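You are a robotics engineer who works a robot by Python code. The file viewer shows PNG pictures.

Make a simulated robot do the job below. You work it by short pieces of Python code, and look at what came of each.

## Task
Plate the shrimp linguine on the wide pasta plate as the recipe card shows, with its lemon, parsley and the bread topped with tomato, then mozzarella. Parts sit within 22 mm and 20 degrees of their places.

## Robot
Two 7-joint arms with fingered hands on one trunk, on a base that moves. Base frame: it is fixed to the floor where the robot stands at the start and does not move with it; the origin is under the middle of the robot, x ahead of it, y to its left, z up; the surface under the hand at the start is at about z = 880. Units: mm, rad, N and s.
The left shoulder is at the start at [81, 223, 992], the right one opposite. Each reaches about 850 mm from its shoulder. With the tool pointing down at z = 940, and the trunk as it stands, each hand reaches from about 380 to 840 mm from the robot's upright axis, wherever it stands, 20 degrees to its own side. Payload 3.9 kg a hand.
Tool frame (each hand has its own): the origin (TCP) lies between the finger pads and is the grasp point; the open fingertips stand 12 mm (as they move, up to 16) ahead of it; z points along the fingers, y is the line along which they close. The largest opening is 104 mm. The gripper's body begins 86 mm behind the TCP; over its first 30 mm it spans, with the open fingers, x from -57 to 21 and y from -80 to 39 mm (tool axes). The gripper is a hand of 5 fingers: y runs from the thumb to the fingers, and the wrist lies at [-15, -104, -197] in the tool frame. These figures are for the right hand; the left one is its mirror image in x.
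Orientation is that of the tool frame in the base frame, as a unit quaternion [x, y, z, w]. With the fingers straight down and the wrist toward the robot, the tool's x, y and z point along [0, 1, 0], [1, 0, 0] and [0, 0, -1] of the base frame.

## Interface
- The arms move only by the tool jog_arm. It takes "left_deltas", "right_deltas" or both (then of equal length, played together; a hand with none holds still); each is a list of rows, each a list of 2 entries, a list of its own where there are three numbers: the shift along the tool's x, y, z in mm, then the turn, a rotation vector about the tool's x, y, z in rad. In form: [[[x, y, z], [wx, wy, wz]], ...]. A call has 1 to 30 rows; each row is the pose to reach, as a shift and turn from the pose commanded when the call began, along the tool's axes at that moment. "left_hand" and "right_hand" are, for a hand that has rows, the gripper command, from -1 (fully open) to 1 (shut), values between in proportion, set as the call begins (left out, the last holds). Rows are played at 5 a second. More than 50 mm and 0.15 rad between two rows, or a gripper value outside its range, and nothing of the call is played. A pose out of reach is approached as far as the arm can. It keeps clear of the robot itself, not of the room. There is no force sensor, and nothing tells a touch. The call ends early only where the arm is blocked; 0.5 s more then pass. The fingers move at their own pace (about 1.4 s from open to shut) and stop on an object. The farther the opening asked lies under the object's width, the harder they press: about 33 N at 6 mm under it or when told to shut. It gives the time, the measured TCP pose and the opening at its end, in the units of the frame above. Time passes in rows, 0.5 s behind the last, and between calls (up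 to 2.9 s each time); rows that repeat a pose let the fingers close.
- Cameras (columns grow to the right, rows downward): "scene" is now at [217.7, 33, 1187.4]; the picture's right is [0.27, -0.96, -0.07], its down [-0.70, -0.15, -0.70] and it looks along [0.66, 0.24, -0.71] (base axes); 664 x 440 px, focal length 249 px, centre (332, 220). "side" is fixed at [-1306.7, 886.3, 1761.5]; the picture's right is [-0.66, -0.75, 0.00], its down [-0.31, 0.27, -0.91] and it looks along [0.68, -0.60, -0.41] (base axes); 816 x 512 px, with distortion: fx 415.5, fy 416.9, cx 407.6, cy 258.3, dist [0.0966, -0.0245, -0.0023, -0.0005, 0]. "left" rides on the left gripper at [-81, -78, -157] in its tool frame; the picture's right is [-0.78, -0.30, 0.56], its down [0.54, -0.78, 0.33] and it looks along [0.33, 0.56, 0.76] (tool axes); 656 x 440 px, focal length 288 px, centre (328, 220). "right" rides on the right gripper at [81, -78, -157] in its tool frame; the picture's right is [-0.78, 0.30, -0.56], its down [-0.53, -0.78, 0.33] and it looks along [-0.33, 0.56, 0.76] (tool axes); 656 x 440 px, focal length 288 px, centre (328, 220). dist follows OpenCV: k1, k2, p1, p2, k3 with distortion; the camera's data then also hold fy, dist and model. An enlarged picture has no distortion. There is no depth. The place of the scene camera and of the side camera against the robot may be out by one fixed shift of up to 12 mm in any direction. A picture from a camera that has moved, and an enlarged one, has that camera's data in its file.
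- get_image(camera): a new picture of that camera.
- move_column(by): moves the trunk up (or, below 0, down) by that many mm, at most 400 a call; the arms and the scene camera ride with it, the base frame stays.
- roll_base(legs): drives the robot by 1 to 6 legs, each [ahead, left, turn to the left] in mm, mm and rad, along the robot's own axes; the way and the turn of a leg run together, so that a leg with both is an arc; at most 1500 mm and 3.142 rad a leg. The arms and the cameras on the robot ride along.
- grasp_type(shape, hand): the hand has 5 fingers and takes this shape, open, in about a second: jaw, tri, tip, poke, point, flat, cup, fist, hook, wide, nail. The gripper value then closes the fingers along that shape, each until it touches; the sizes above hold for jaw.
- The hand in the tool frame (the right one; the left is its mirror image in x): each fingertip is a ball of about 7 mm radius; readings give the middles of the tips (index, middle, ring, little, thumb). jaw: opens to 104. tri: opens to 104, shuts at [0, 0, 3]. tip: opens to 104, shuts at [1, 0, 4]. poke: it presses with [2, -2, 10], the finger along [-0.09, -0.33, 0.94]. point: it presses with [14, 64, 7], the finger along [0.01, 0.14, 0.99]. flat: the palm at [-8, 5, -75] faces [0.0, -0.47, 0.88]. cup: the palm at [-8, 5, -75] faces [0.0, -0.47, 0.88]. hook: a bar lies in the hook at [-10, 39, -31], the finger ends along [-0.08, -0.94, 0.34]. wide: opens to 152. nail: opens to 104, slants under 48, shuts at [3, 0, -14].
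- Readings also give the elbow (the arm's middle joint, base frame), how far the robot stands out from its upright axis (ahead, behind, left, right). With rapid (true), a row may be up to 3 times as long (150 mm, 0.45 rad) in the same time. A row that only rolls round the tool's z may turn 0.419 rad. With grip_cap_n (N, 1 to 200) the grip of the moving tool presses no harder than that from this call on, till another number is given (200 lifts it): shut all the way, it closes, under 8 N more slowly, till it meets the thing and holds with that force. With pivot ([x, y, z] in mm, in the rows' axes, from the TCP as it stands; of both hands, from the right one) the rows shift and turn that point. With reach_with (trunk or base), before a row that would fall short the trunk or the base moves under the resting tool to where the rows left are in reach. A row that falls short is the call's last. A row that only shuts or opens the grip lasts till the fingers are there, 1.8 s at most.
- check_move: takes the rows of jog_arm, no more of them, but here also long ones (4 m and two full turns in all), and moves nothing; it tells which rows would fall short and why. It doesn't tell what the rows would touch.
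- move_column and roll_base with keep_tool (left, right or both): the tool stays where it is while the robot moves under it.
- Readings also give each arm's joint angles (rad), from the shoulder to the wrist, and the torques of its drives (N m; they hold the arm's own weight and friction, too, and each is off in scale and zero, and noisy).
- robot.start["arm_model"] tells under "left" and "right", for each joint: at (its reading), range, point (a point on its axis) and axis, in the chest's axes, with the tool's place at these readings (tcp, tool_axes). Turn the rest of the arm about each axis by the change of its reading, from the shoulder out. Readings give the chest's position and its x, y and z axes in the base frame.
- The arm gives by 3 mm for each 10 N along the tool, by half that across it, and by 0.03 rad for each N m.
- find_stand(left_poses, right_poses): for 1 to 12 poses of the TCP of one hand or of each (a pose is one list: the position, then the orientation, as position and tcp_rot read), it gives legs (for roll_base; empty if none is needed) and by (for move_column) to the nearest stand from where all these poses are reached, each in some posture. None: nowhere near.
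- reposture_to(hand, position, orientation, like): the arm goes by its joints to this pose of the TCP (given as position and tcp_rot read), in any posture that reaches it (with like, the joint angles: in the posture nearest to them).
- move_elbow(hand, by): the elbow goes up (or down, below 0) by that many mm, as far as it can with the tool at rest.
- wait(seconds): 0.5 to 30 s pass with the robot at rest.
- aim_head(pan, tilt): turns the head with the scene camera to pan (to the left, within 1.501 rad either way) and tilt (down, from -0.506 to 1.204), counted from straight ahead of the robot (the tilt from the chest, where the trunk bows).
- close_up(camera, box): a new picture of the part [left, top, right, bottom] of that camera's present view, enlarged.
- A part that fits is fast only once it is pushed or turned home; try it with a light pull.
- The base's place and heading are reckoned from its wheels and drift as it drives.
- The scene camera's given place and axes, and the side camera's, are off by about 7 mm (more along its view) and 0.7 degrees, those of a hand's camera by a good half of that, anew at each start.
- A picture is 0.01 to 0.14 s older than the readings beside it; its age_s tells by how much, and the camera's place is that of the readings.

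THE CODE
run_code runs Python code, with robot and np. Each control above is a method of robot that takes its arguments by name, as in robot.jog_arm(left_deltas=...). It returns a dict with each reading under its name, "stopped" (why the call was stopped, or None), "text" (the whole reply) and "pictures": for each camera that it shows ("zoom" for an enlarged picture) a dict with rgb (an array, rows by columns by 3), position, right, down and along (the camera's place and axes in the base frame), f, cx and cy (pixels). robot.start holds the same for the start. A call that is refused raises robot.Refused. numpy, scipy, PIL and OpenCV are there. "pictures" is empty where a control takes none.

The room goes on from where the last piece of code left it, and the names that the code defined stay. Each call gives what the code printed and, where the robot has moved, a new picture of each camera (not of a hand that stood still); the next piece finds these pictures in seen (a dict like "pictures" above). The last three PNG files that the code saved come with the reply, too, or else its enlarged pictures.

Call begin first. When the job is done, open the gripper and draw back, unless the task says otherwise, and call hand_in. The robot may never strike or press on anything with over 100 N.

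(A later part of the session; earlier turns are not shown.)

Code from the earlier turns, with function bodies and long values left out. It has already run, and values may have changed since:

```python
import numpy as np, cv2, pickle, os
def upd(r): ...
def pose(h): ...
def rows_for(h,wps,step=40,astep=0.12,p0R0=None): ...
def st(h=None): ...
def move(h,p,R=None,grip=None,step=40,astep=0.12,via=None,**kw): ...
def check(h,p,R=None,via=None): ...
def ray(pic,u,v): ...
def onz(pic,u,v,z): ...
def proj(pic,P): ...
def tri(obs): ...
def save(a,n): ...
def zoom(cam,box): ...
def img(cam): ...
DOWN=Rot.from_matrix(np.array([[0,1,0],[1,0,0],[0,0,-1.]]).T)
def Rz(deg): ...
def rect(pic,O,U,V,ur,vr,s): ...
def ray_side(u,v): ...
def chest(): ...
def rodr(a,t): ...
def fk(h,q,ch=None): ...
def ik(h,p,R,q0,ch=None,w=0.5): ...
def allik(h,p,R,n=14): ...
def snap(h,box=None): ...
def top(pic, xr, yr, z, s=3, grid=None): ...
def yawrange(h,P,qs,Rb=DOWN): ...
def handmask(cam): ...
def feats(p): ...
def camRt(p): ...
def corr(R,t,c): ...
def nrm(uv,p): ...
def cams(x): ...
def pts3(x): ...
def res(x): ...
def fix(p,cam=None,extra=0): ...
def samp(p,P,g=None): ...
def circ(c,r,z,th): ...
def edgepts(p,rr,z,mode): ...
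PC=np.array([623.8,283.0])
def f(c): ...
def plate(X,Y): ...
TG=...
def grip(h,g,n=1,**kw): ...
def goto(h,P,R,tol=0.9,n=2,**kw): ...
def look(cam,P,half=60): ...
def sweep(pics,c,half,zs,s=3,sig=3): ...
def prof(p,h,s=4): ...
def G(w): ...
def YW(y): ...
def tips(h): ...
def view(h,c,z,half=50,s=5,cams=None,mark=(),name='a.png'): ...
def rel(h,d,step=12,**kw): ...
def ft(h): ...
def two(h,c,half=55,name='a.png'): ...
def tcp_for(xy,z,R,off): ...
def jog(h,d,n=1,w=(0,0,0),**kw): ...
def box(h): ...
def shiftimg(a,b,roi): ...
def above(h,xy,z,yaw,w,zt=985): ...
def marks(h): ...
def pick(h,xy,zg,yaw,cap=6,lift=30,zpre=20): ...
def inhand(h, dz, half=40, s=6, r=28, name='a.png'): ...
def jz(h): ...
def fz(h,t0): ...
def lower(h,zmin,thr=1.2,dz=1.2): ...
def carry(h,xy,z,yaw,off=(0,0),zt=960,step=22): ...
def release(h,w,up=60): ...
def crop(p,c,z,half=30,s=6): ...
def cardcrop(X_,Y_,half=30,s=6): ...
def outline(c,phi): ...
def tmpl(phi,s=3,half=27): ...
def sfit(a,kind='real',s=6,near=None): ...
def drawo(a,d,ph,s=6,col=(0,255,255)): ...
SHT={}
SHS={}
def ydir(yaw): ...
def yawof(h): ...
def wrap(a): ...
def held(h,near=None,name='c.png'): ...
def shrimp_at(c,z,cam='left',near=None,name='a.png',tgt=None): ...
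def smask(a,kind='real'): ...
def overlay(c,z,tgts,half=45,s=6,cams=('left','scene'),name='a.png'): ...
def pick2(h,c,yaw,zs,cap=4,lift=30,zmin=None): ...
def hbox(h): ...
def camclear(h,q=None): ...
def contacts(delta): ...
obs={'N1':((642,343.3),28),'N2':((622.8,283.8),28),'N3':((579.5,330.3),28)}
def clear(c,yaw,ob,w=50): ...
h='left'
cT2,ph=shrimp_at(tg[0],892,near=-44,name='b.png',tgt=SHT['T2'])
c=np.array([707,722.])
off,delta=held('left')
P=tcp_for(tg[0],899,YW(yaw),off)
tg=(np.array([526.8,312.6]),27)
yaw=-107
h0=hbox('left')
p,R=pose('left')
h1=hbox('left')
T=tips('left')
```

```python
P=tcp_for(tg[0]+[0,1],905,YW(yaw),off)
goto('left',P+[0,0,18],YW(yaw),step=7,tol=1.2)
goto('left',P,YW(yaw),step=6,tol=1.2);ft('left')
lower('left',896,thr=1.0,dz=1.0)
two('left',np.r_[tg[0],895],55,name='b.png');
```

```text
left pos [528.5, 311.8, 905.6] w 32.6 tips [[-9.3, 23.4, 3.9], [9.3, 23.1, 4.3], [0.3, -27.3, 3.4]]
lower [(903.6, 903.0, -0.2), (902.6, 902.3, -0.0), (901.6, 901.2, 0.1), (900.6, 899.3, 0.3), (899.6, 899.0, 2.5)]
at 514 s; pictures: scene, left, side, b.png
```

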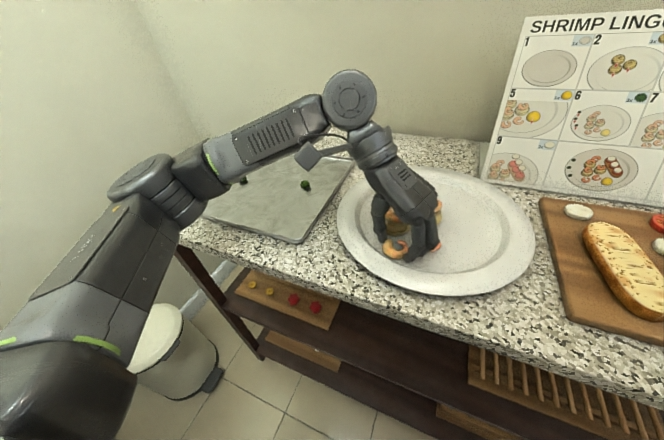

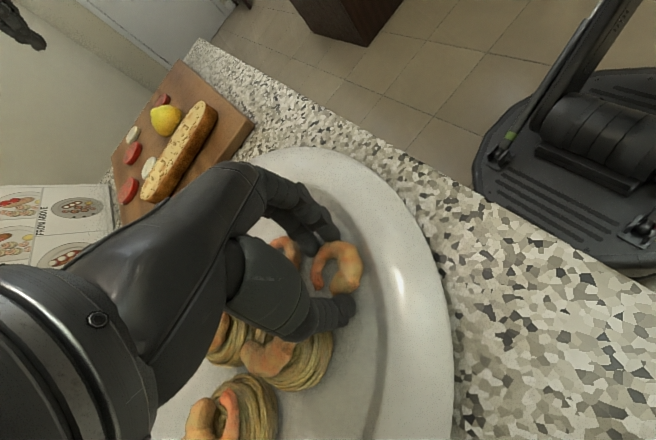

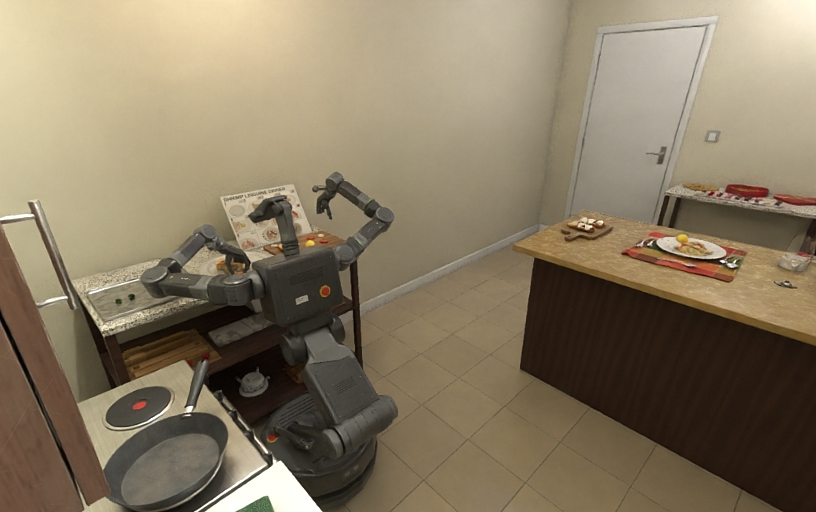

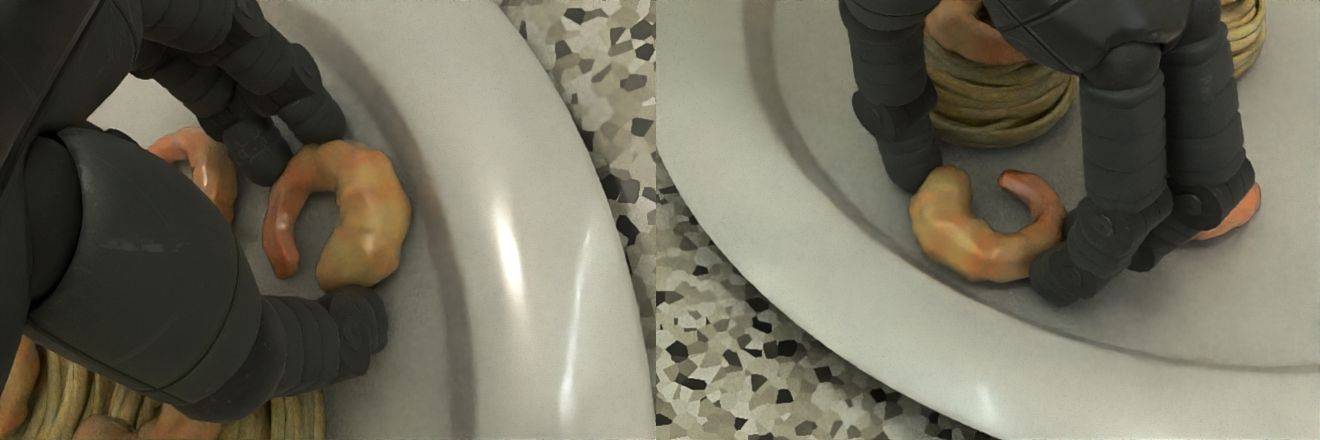

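```python
jog('left',[0,0,-0.8])
release('left',46,80)
goto('left',np.r_[640,390,1030],YW(-20),via=[(np.r_[530,312,1000],YW(-90))]);upd(robot.wait(seconds=0.5))
def plateview(cam='left',name='a.png',s=3):
    pic=fix(snap(cam));pz=look(cam,(*PC,895),150)
    xr=(455,795);yr=(113,453);out=[]
    a=top(pz,xr,yr,893,s)
    def px(P): uv=proj(pz,P);W=np.array([onz(pz,u,v,893) for u,v in uv]);return np.c_[(yr[1]-W[:,1])*s,(xr[1]-W[:,0])*s].astype(np.int32)
    def ring(c,r,z,col=(0,255,255)): cv2.polylines(a,[px(circ(c,r,z,np.linspace(0,6.283,60)))],True,col,1)
    ring(PC,165,896.5)
    for k in('N1','N2','N3'): ring(TG[k],28,892,(0,0,255))
    for k,(c,ph) in SHT.items():
        o=outline(c,ph);cv2.polylines(a,[px(np.c_[o,np.full(len(o),920 if k[0]=='N' else 892)])],True,(0,255,255),1)
    ring(TG['LEM'],26,888)
    for k in('P1','P2','P3'): ring(TG[k],10,902)
    for k in('S1','S2','S3'): ring(TG[k],22,914)
    save(a,name);return pz
pz=plateview()
for k in('T1','T2','T3'):
    a=crop(pz,SHT[k][0],892,34);d,ph,q=sfit(a,near=SHT[k][1]);print(k,d,ph,SHT[k][1],round(q,2))
```

```text
left pos [529.0, 312.8, 898.9] w 45.9 tips [[-8.8, 30.3, 4.6], [8.9, 30.4, 4.1], [0.2, -32.2, 2.7]]
T1 [1.67 2.  ] -116 -113.7 0.8
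T2 [-4.67 -2.33] -42 -43.7 0.9
T3 [-3.33  1.67] 24 26.3 0.93
at 523 s; pictures: scene, left, side, a.png
```

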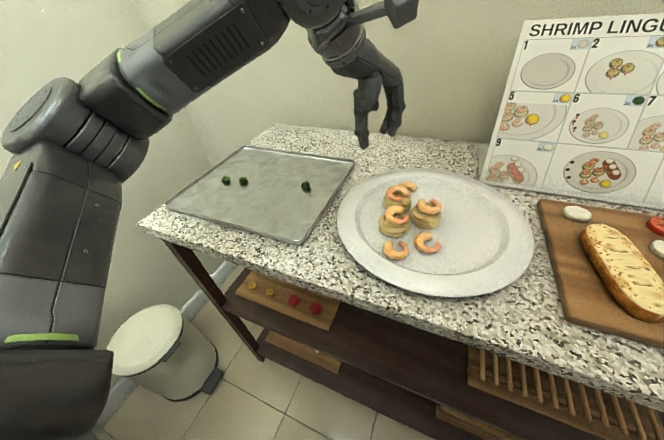

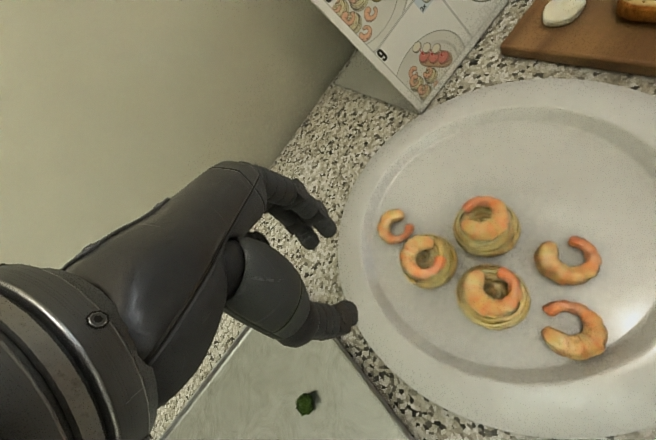

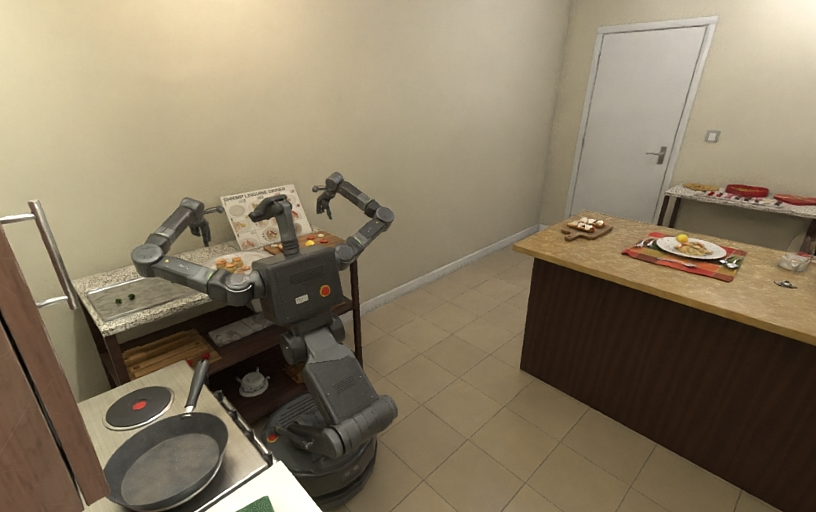

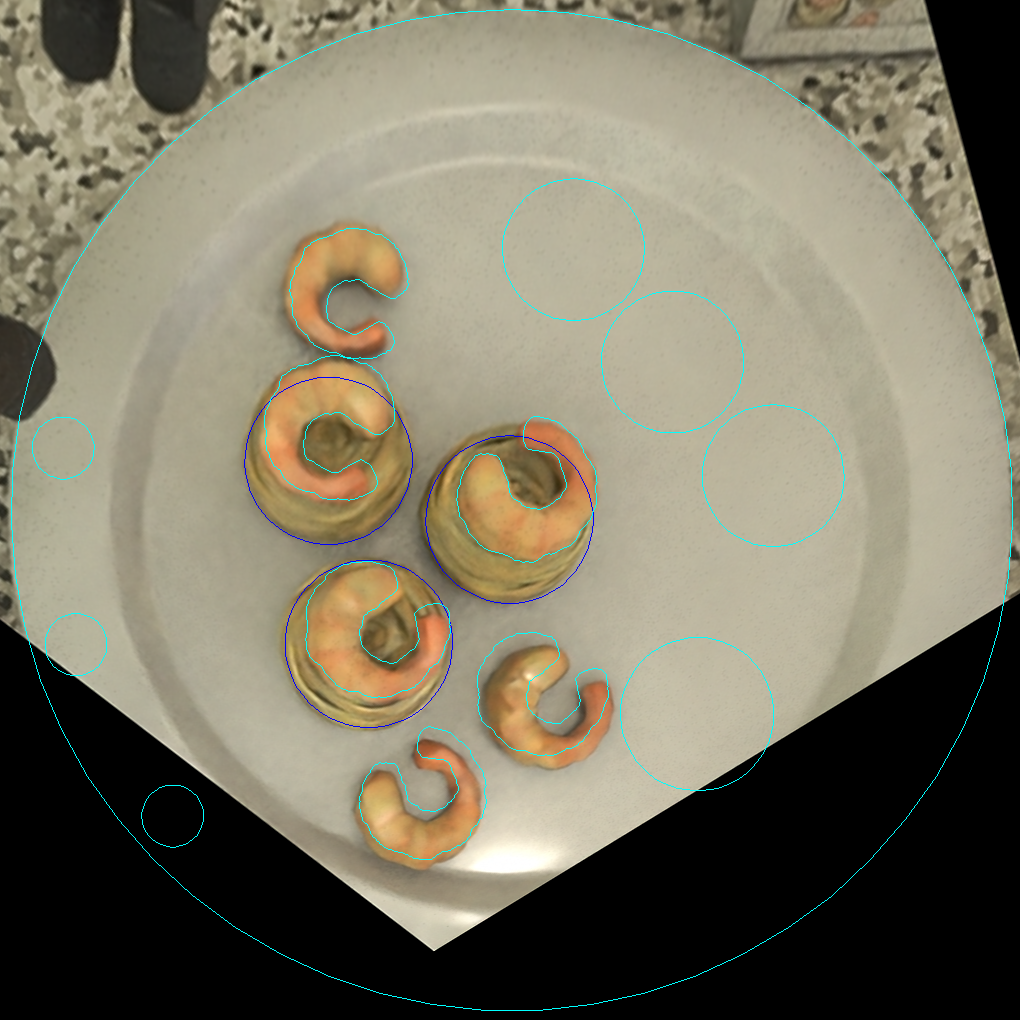

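```python
move('left',[620,620,1020],DOWN)
upd(robot.aim_head(pan=-0.35,tilt=0.55))
upd(robot.grasp_type(shape='tri',hand='right'))
BV=[]
for P,y in [((640,-170,1020),0),((620,-110,1010),-35),((620,-40,1020),5)]:
    move('right',P,YW(y));upd(robot.wait(seconds=0.5));st('right')
    BV.append([look('right',(600,-85,905),60),look('right',(680,-150,905),85),look('right',(680,-10,905),85),look('right',(610,20,905),100)])
BS=[look('scene',(600,-85,905),60),look('scene',(680,-150,905),85),look('scene',(680,-10,905),85),look('scene',(610,20,905),100)]
save(np.vstack([np.hstack([BV[0][0]['rgb'],BV[1][0]['rgb']]),np.hstack([BV[2][0]['rgb'],BS[0]['rgb'][:,:656]])]),'a.png')
save(top(fix(snap('right')),(480,780),(-290,110),903,2.5,50),'b.png')
zs=np.arange(885,930,0.5)
for c in[(560,-50),(640,-120),(560,-120),(620,-40)]: print(c,sweep([BV[0][0],BV[1][0],BS[0]],c,14,zs,sig=5))
```

```text
right [639.4, -168.1, 1018.9] [0.708, 0.706, 0.003, 0.001] w 102.1 J [2.379, 1.117, -1.723, 1.52, -1.59, 1.356, -2.73] elb [272.9, -282.4, 1098.6]
stopped None t 529.2
right [621.1, -105.9, 1012.1] [0.887, 0.462, -0.001, -0.001] w 102.1 J [2.433, 0.948, -1.808, 1.717, -1.796, 1.646, -1.857] elb [304.4, -252.5, 1134.1]
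stopped None t 531.5
right [620.3, -44.2, 1019.7] [0.676, 0.737, 0.001, 0.0] w 102.1 J [2.386, 0.99, -1.705, 1.737, -1.59, 1.363, -2.463] elb [299.1, -258.5, 1118.9]
stopped None t 534.2
(560, -50) (np.float64(926.5), 0.13)
(640, -120) (np.float64(907.0), 0.36)
(560, -120) (np.float64(899.0), 0.04)
(620, -40) (np.float64(894.0), 0.88)
at 534 s; pictures: scene, right, left, side, a.png, b.png
```

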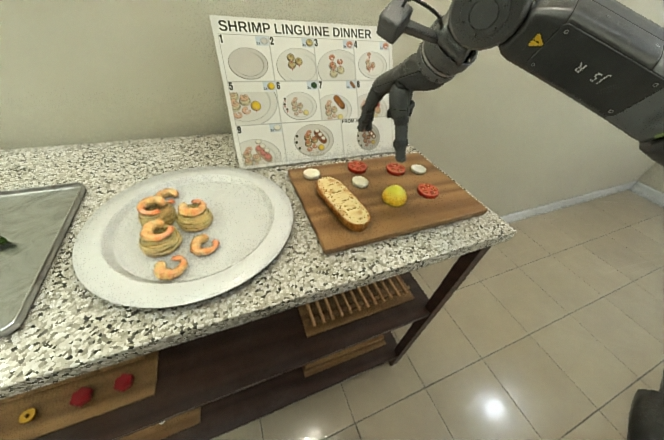

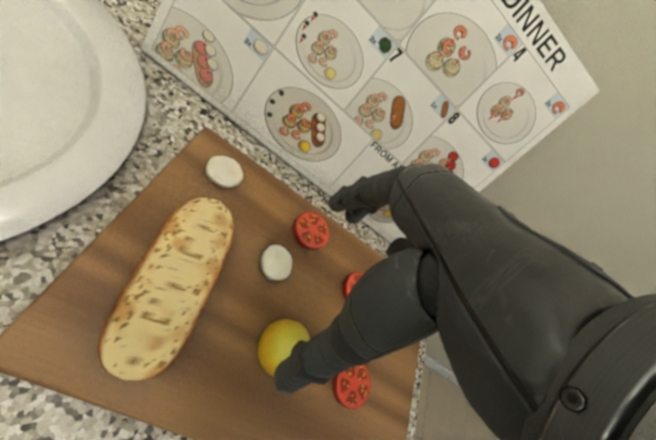

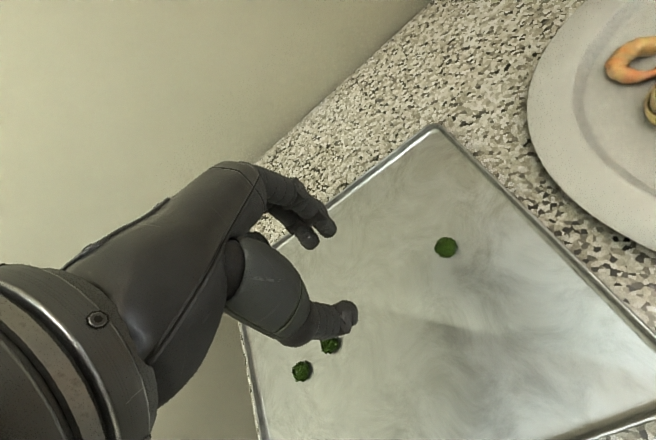

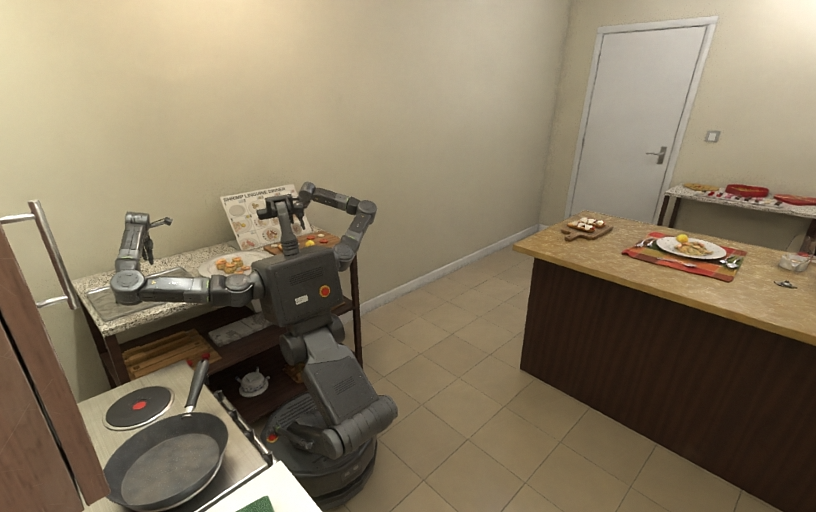

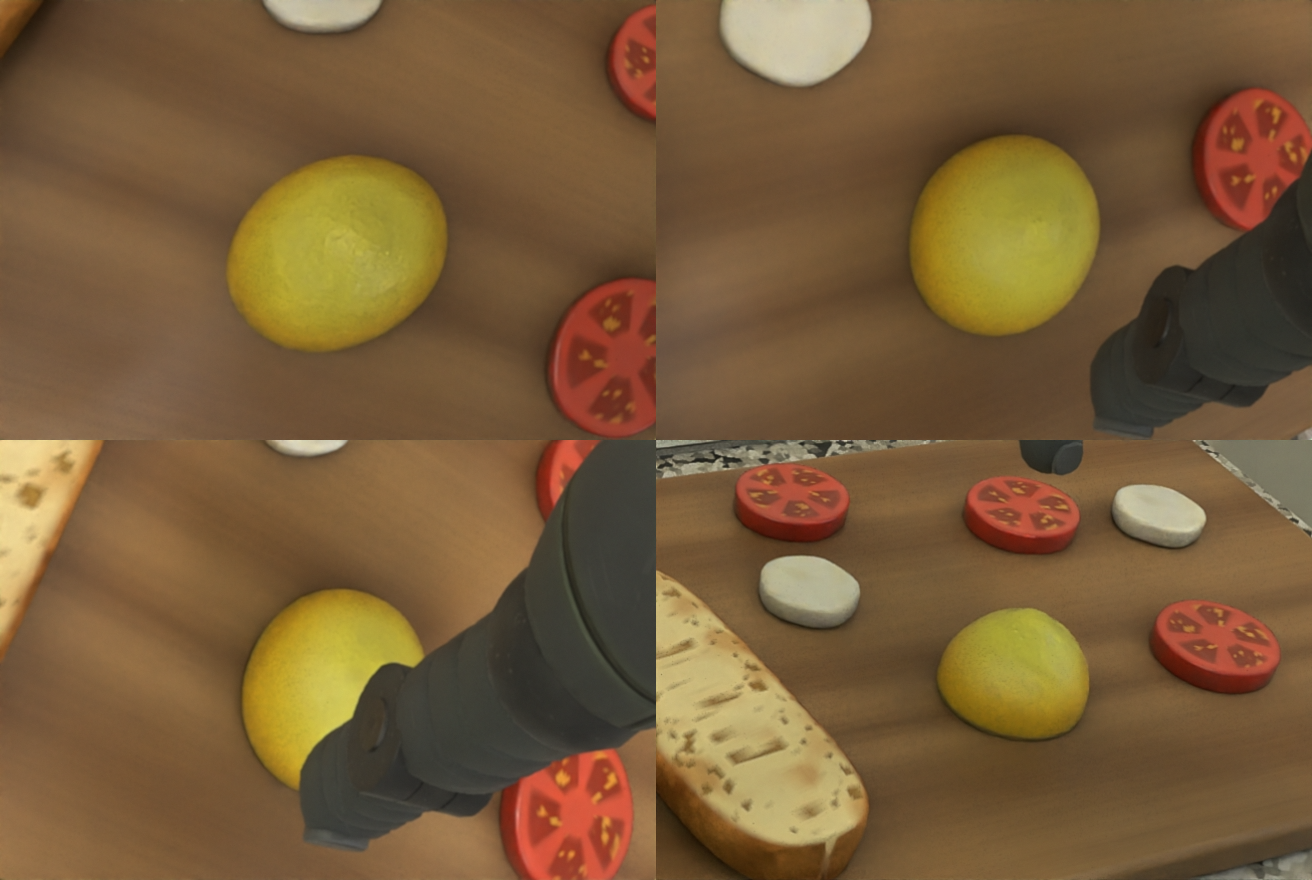

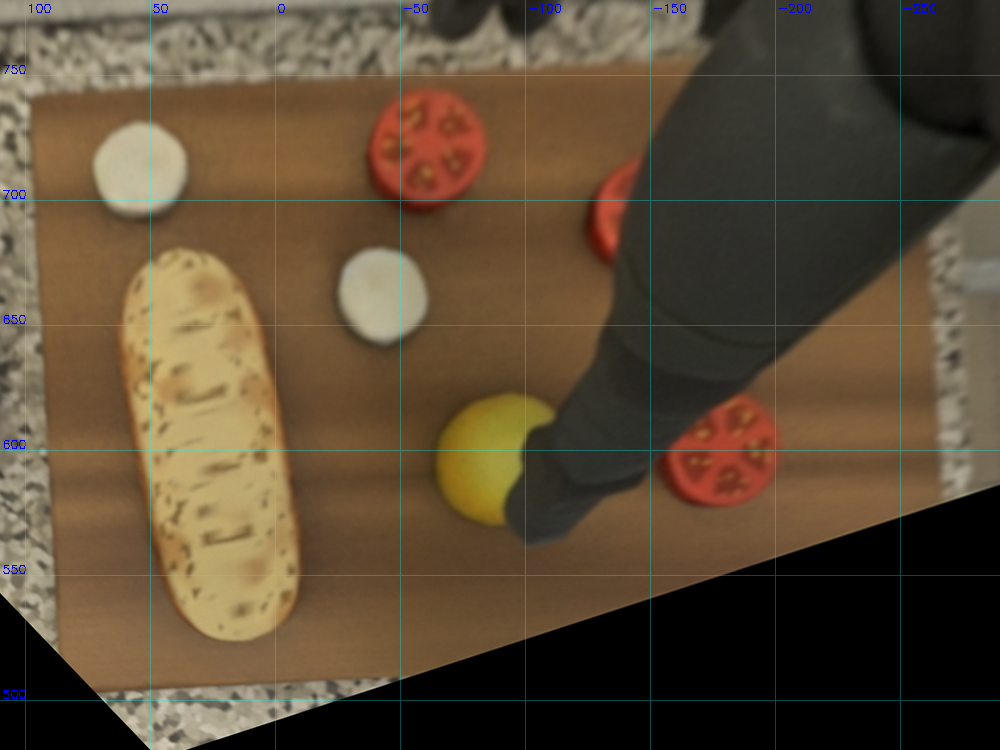

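```python
zs=np.arange(888,930,0.5)
print('tom near',sweep([BV[0][0],BV[1][0],BS[0]],(598,-170),8,zs,sig=3))
print('tom far',sweep([BV[0][2],BV[1][2],BV[2][2],BS[2]],(718,-60),14,zs,sig=3))
print('tom mid',sweep([BV[0][1],BV[1][1],BS[1]],(692,-150),14,zs,sig=3))
for c in[(640,30),(600,25),(560,20)]: print('bread',sweep([BV[1][3],BV[2][3],BS[3]],c,14,zs,sig=3))
for c in[(690,-10),(650,-100),(690,-100),(730,0)]: print('board',sweep([BV[0][2],BV[1][2],BV[2][2],BS[2]],c,12,zs,sig=6))
save(np.hstack([top(p,(560,640),(-130,-50),896,5,10) for p in(BV[0][0],BV[1][0],BS[0])]),'a.png')
print(tri([(BV[0][0],345,240),(BV[1][0],375,230),(BS[0],365,172)]))
```

```text
tom near (np.float64(903.5), 0.91)
tom far (np.float64(903.0), 0.78)
tom mid (np.float64(903.5), 0.87)
bread (np.float64(915.5), 0.82)
bread (np.float64(915.5), 0.84)
bread (np.float64(915.5), 0.41)
board (np.float64(891.0), 0.42)
board (np.float64(897.5), 0.18)
board (np.float64(894.0), 0.82)
board (np.float64(894.0), 0.91)
(array([595.77, -89.03, 928.51]), [8.862225644486024, 4.0859048727208975, 4.44798014213526])
at 534 s; pictures: a.png
```

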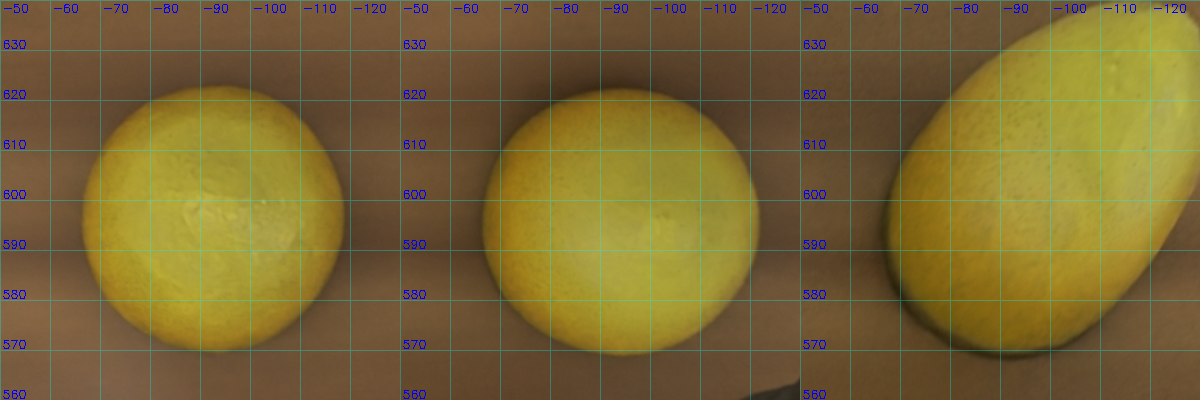

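```python
h='right';ZB=894
c=np.array([596,-92.5])
above(h,c,975,-36,68,zt=1000)
view(h,c,896,50,mark=[(*c,26.2)]+marks(h));
```

```text
right pos [595.6, -92.8, 973.4] w 67.9 tips [[8.6, 40.4, 3.6], [-8.2, 40.8, 3.9], [0.0, -42.0, 2.5]]
at 538 s; pictures: scene, right, side, a.png
```

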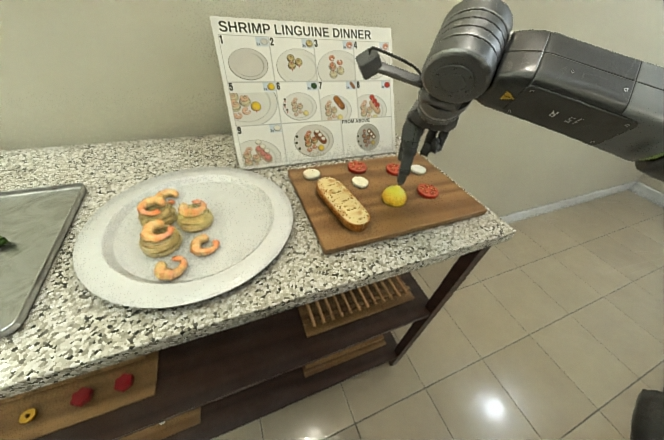

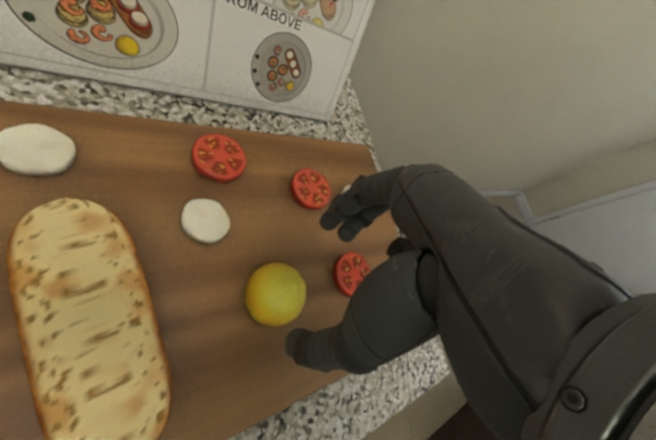

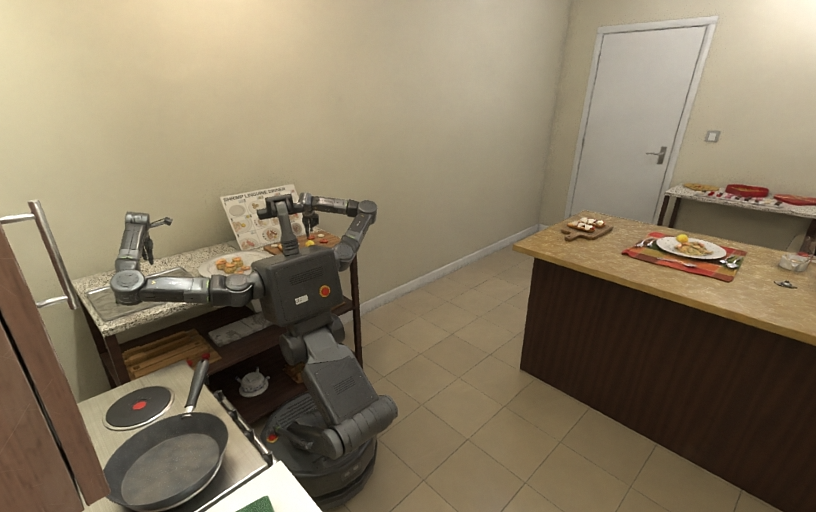

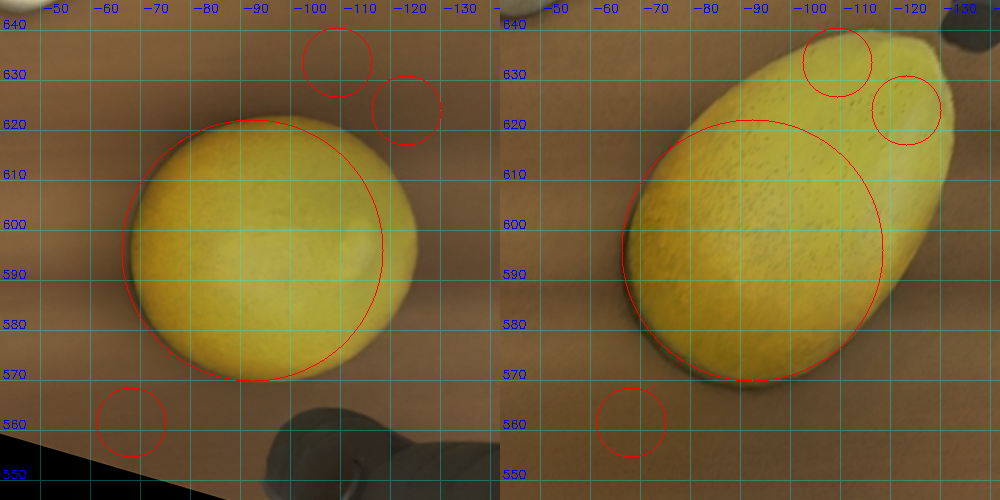

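```python
c=np.array([596.2,-93.2])
pick2(h,c,-36,ZB,cap=5,lift=10)
upd(robot.wait(seconds=1.5));ft(h)
two(h,np.r_[c,915],50,name='a.png');
```

```text
right pos [597.5, -92.8, 910.5] w 67.9 tips [[8.6, 40.4, 3.6], [-8.2, 40.8, 3.9], [0.0, -42.0, 2.5]]
lower [(908.1, 907.8, -0.2), (906.9, 907.4, 1.8)]
right pos [597.0, -92.0, 908.7] w 44.1 tips [[9.5, 26.0, 4.2], [-9.4, 27.9, 2.6], [-0.1, -33.3, 2.6]]
right pos [596.5, -93.3, 918.1] w 43.9 tips [[9.5, 26.0, 4.2], [-9.4, 27.9, 2.6], [-0.2, -32.2, 2.2]]
right pos [596.5, -93.4, 918.1] w 43.9 tips [[9.5, 26.0, 4.2], [-9.4, 27.9, 2.6], [-0.2, -32.2, 2.2]]
at 548 s; pictures: scene, right, side, b.png, a.png
```

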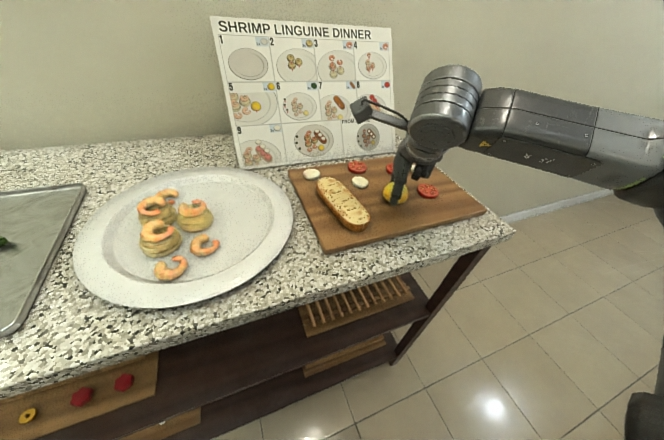

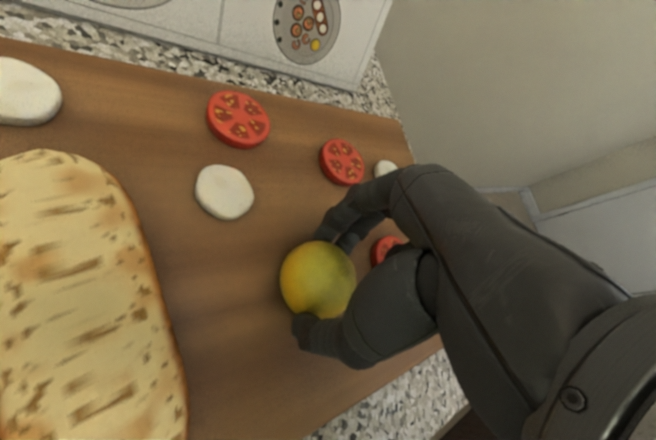

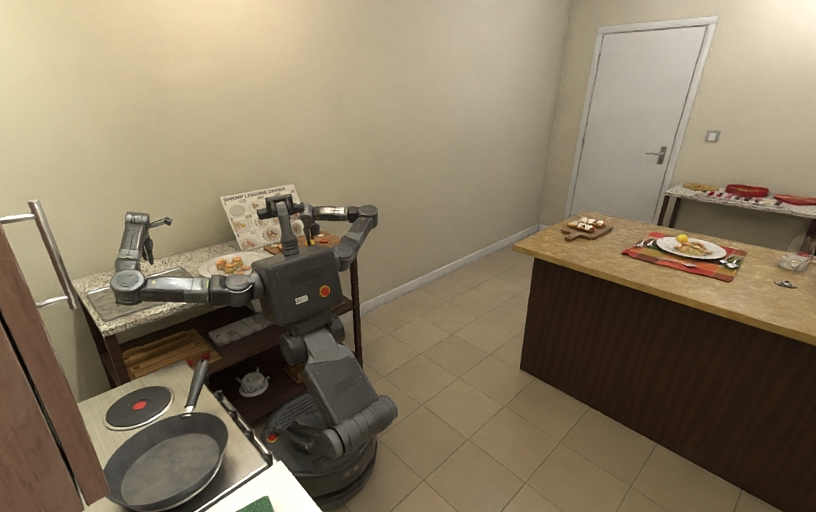

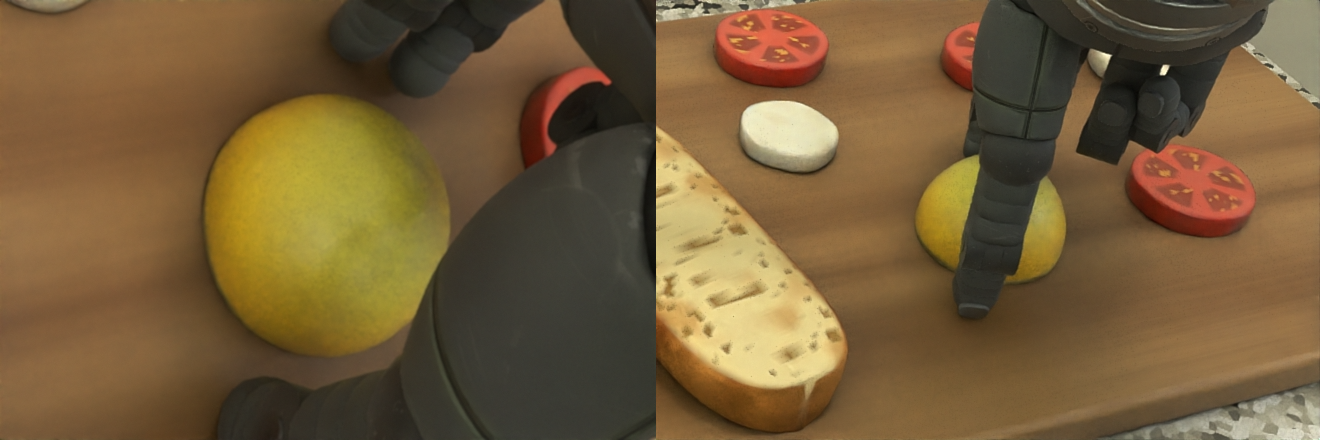

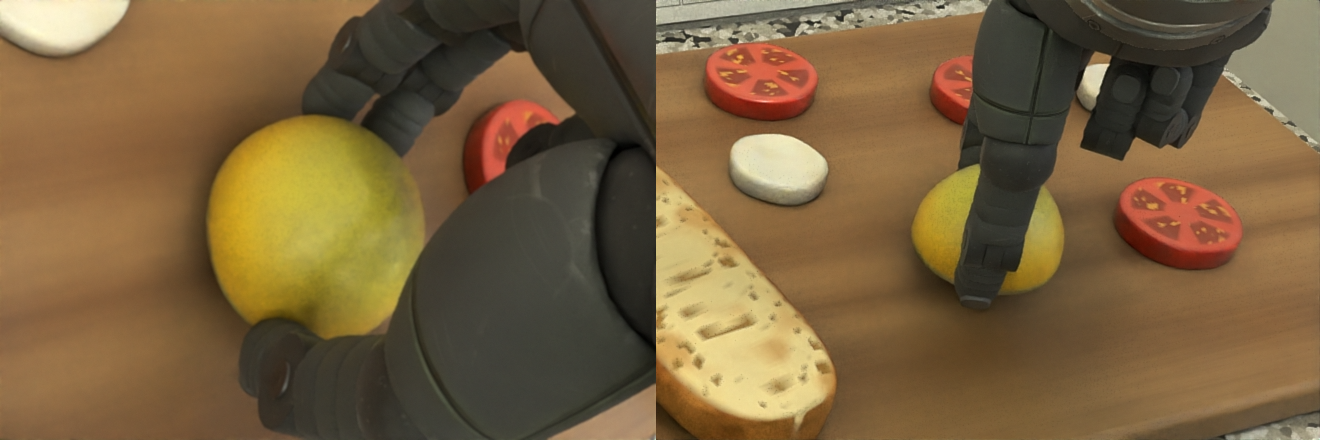

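```python
h0=hbox(h)
tgl=TG['LEM']+[0,-1.5];off=(0,-2)
carry(h,tgl,925,-36,off,zt=952,step=18)
h1=hbox(h);save(np.hstack([h0,h1]),'c.png')
goto(h,tcp_for(tgl,906,YW(-36),off),YW(-36),step=7,tol=1.2);ft(h)
lower(h,896,thr=1.0,dz=1.0)
two(h,np.r_[tgl,900],55,name='b.png');
```

```text
right pos [557.7, 216.5, 925.0] w 42.7 tips [[9.5, 26.0, 4.2], [-9.8, 27.8, 4.3], [-0.2, -32.2, 2.2]]
right pos [557.6, 216.5, 906.6] w 43.5 tips [[8.2, 27.2, 4.7], [-8.7, 27.3, 3.7], [1.5, -33.1, 3.4]]
lower [(904.6, 904.2, 0.3), (903.6, 904.3, 1.2)]
at 559 s; pictures: scene, right, side, c.png, b.png
```

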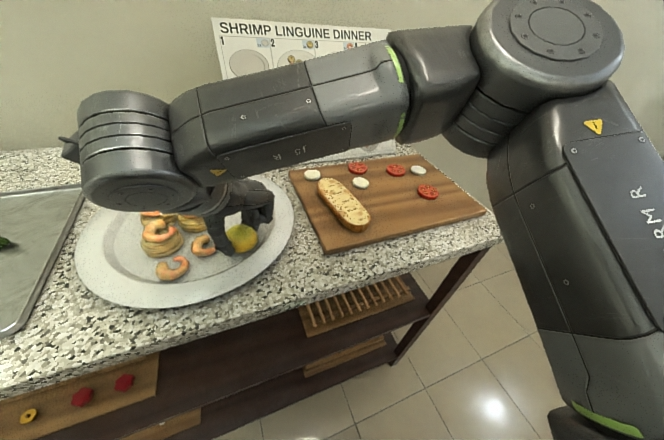

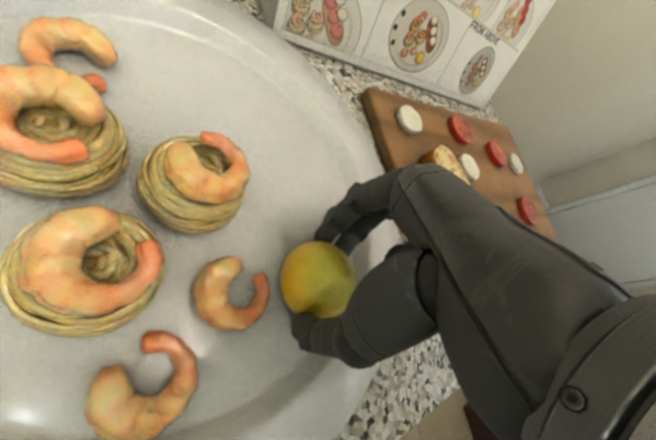

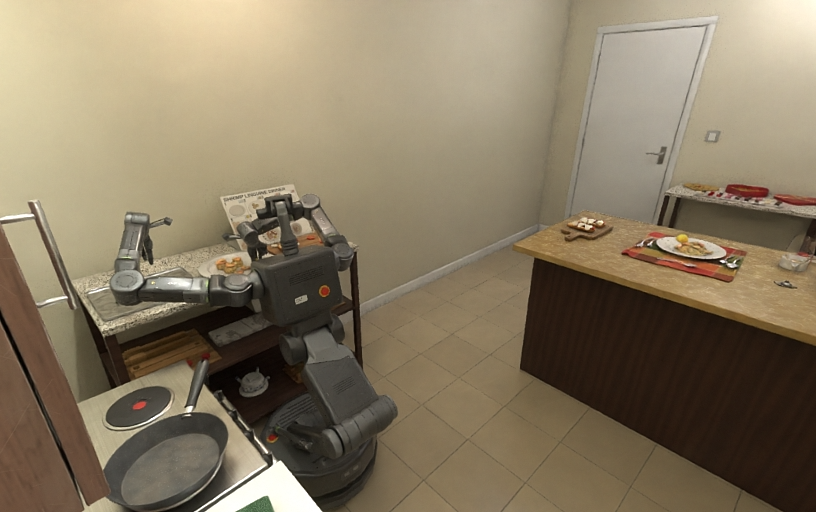

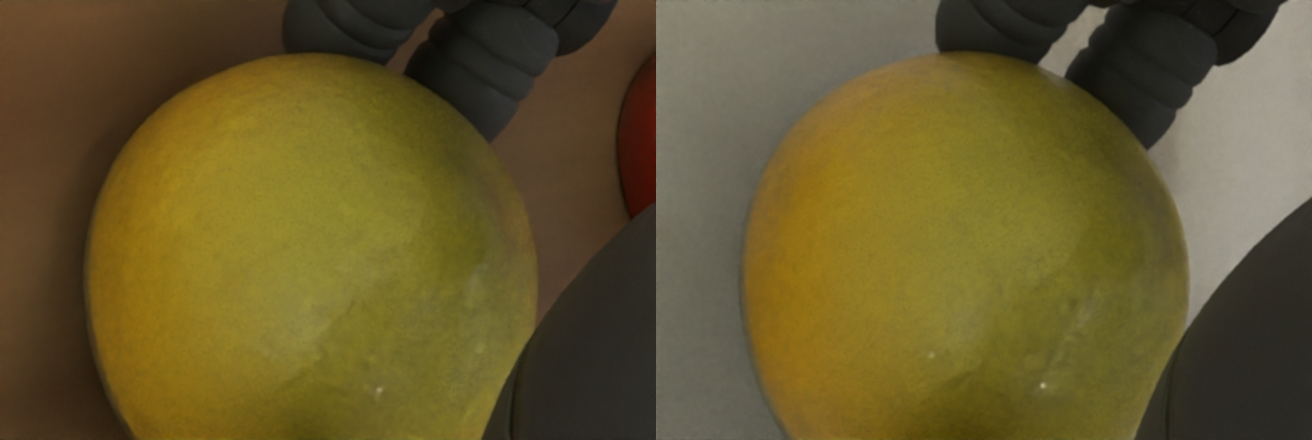

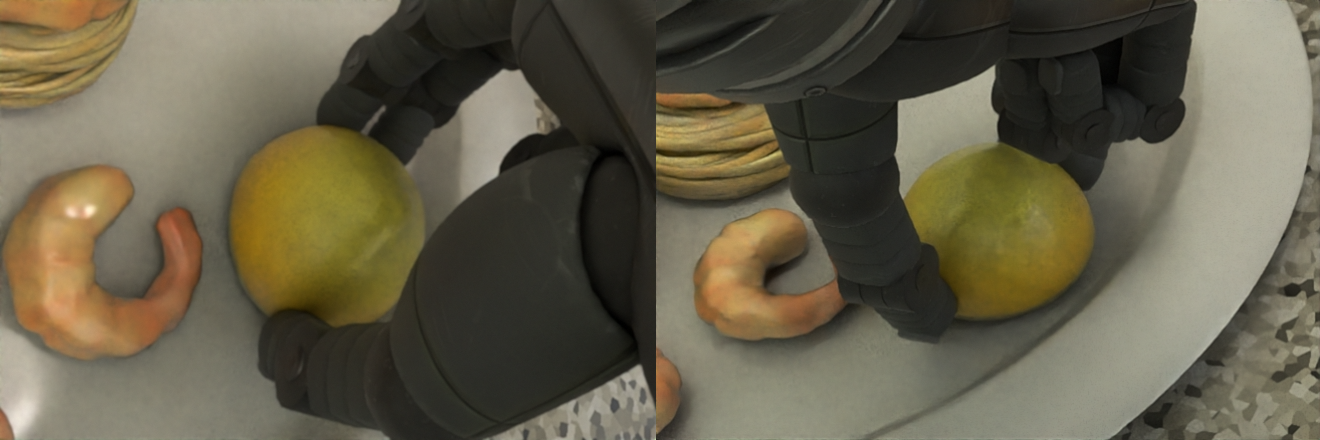

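```python
jog(h,[0,0,-2])
p,R=pose(h);d=R.inv().apply([4.5,2,0]);jog(h,d,2);ft(h)
lower(h,897,thr=1.3,dz=1.0)
two(h,np.r_[tgl,900],55,name='b.png');
```

```text
right pos [561.6, 217.9, 905.5] w 44.1 tips [[8.6, 27.1, 4.4], [-9.0, 27.1, 3.9], [0.8, -32.4, 3.7]]
lower [(903.5, 902.9, 0.8), (902.5, 901.4, 0.4), (901.5, 901.3, 0.0), (900.5, 901.0, 0.3), (899.5, 900.6, 0.4), (898.5, 899.2, 2.5)]
at 564 s; pictures: scene, right, side, b.png
```

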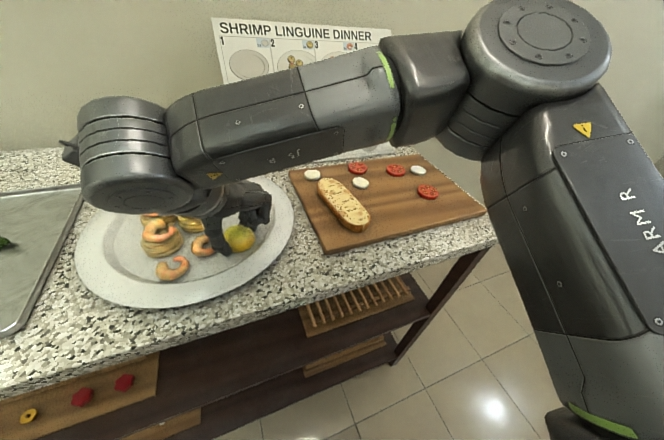

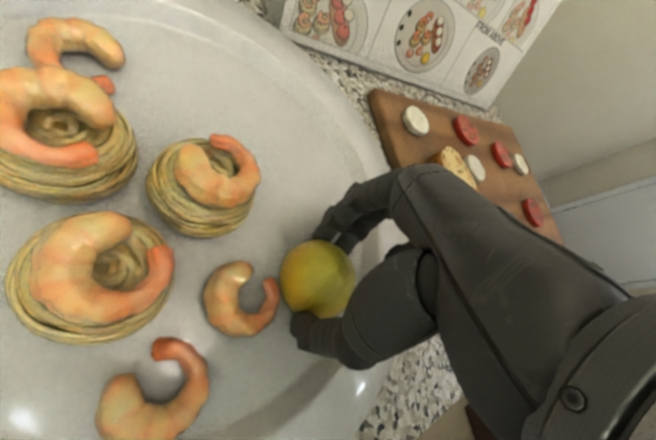

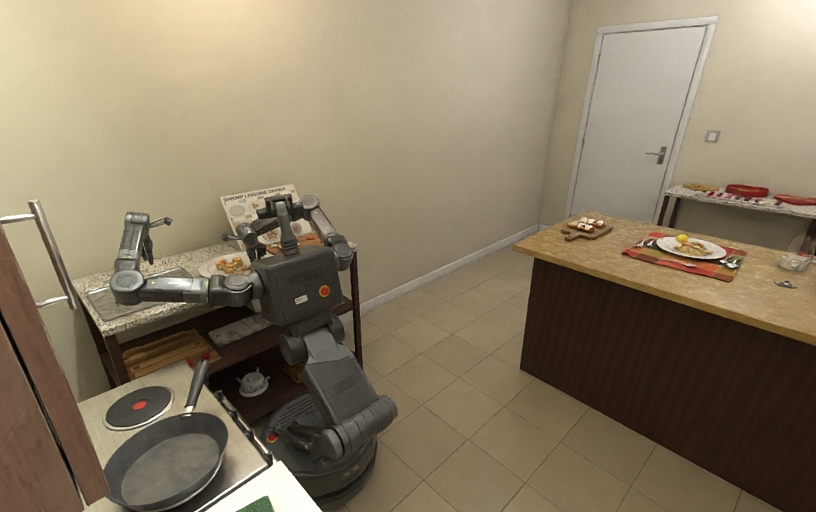

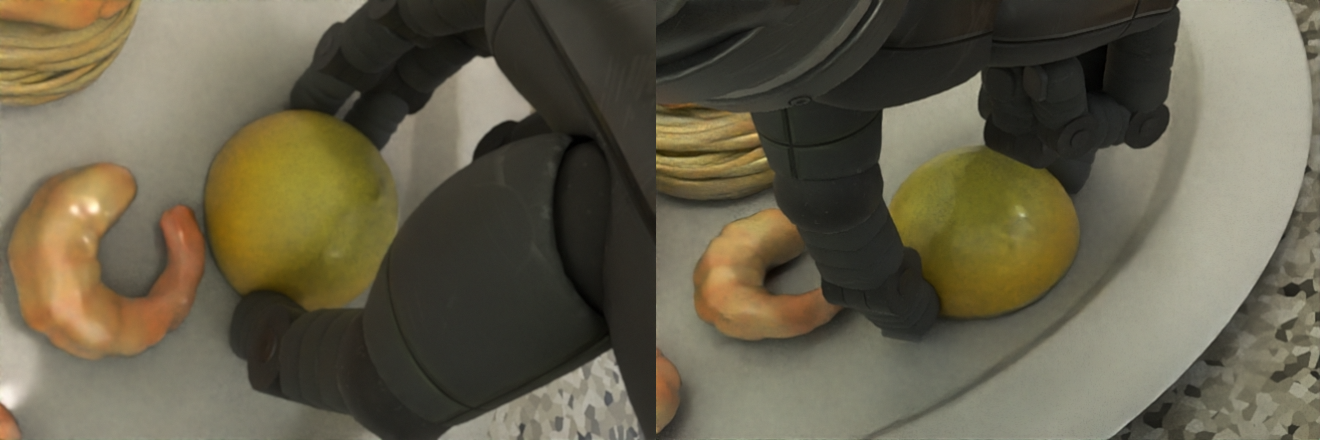

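```python
jog(h,[0,0,-0.8])
release(h,58,75)
view(h,TG['LEM'],888,50,mark=[(*TG['LEM'],26.2)],name='b.png')
move(h,[600,-80,1020],YW(-20))
upd(robot.aim_head(pan=0.55,tilt=0.55))
h='left'
upd(robot.grasp_type(shape='tip',hand='left'))
PA=np.array([638,552.])
above(h,PA,950,0,36)
pp=view(h,PA,890,30,8,mark=[(*PA,10)]+marks(h))
two(h,np.r_[PA,890],30,name='c.png');
```

```text
right pos [561.9, 218.8, 899.4] w 59.0 tips [[9.6, 35.6, 3.7], [-8.1, 36.4, 4.2], [0.6, -37.7, 3.2]]
left pos [638.3, 551.2, 950.6] w 35.3 tips [[-0.1, 24.5, 4.3], [9.4, -3.8, -47.8], [0.5, -25.7, 2.6]]
at 577 s; pictures: scene, right, left, side, b.png, a.png, c.png
```

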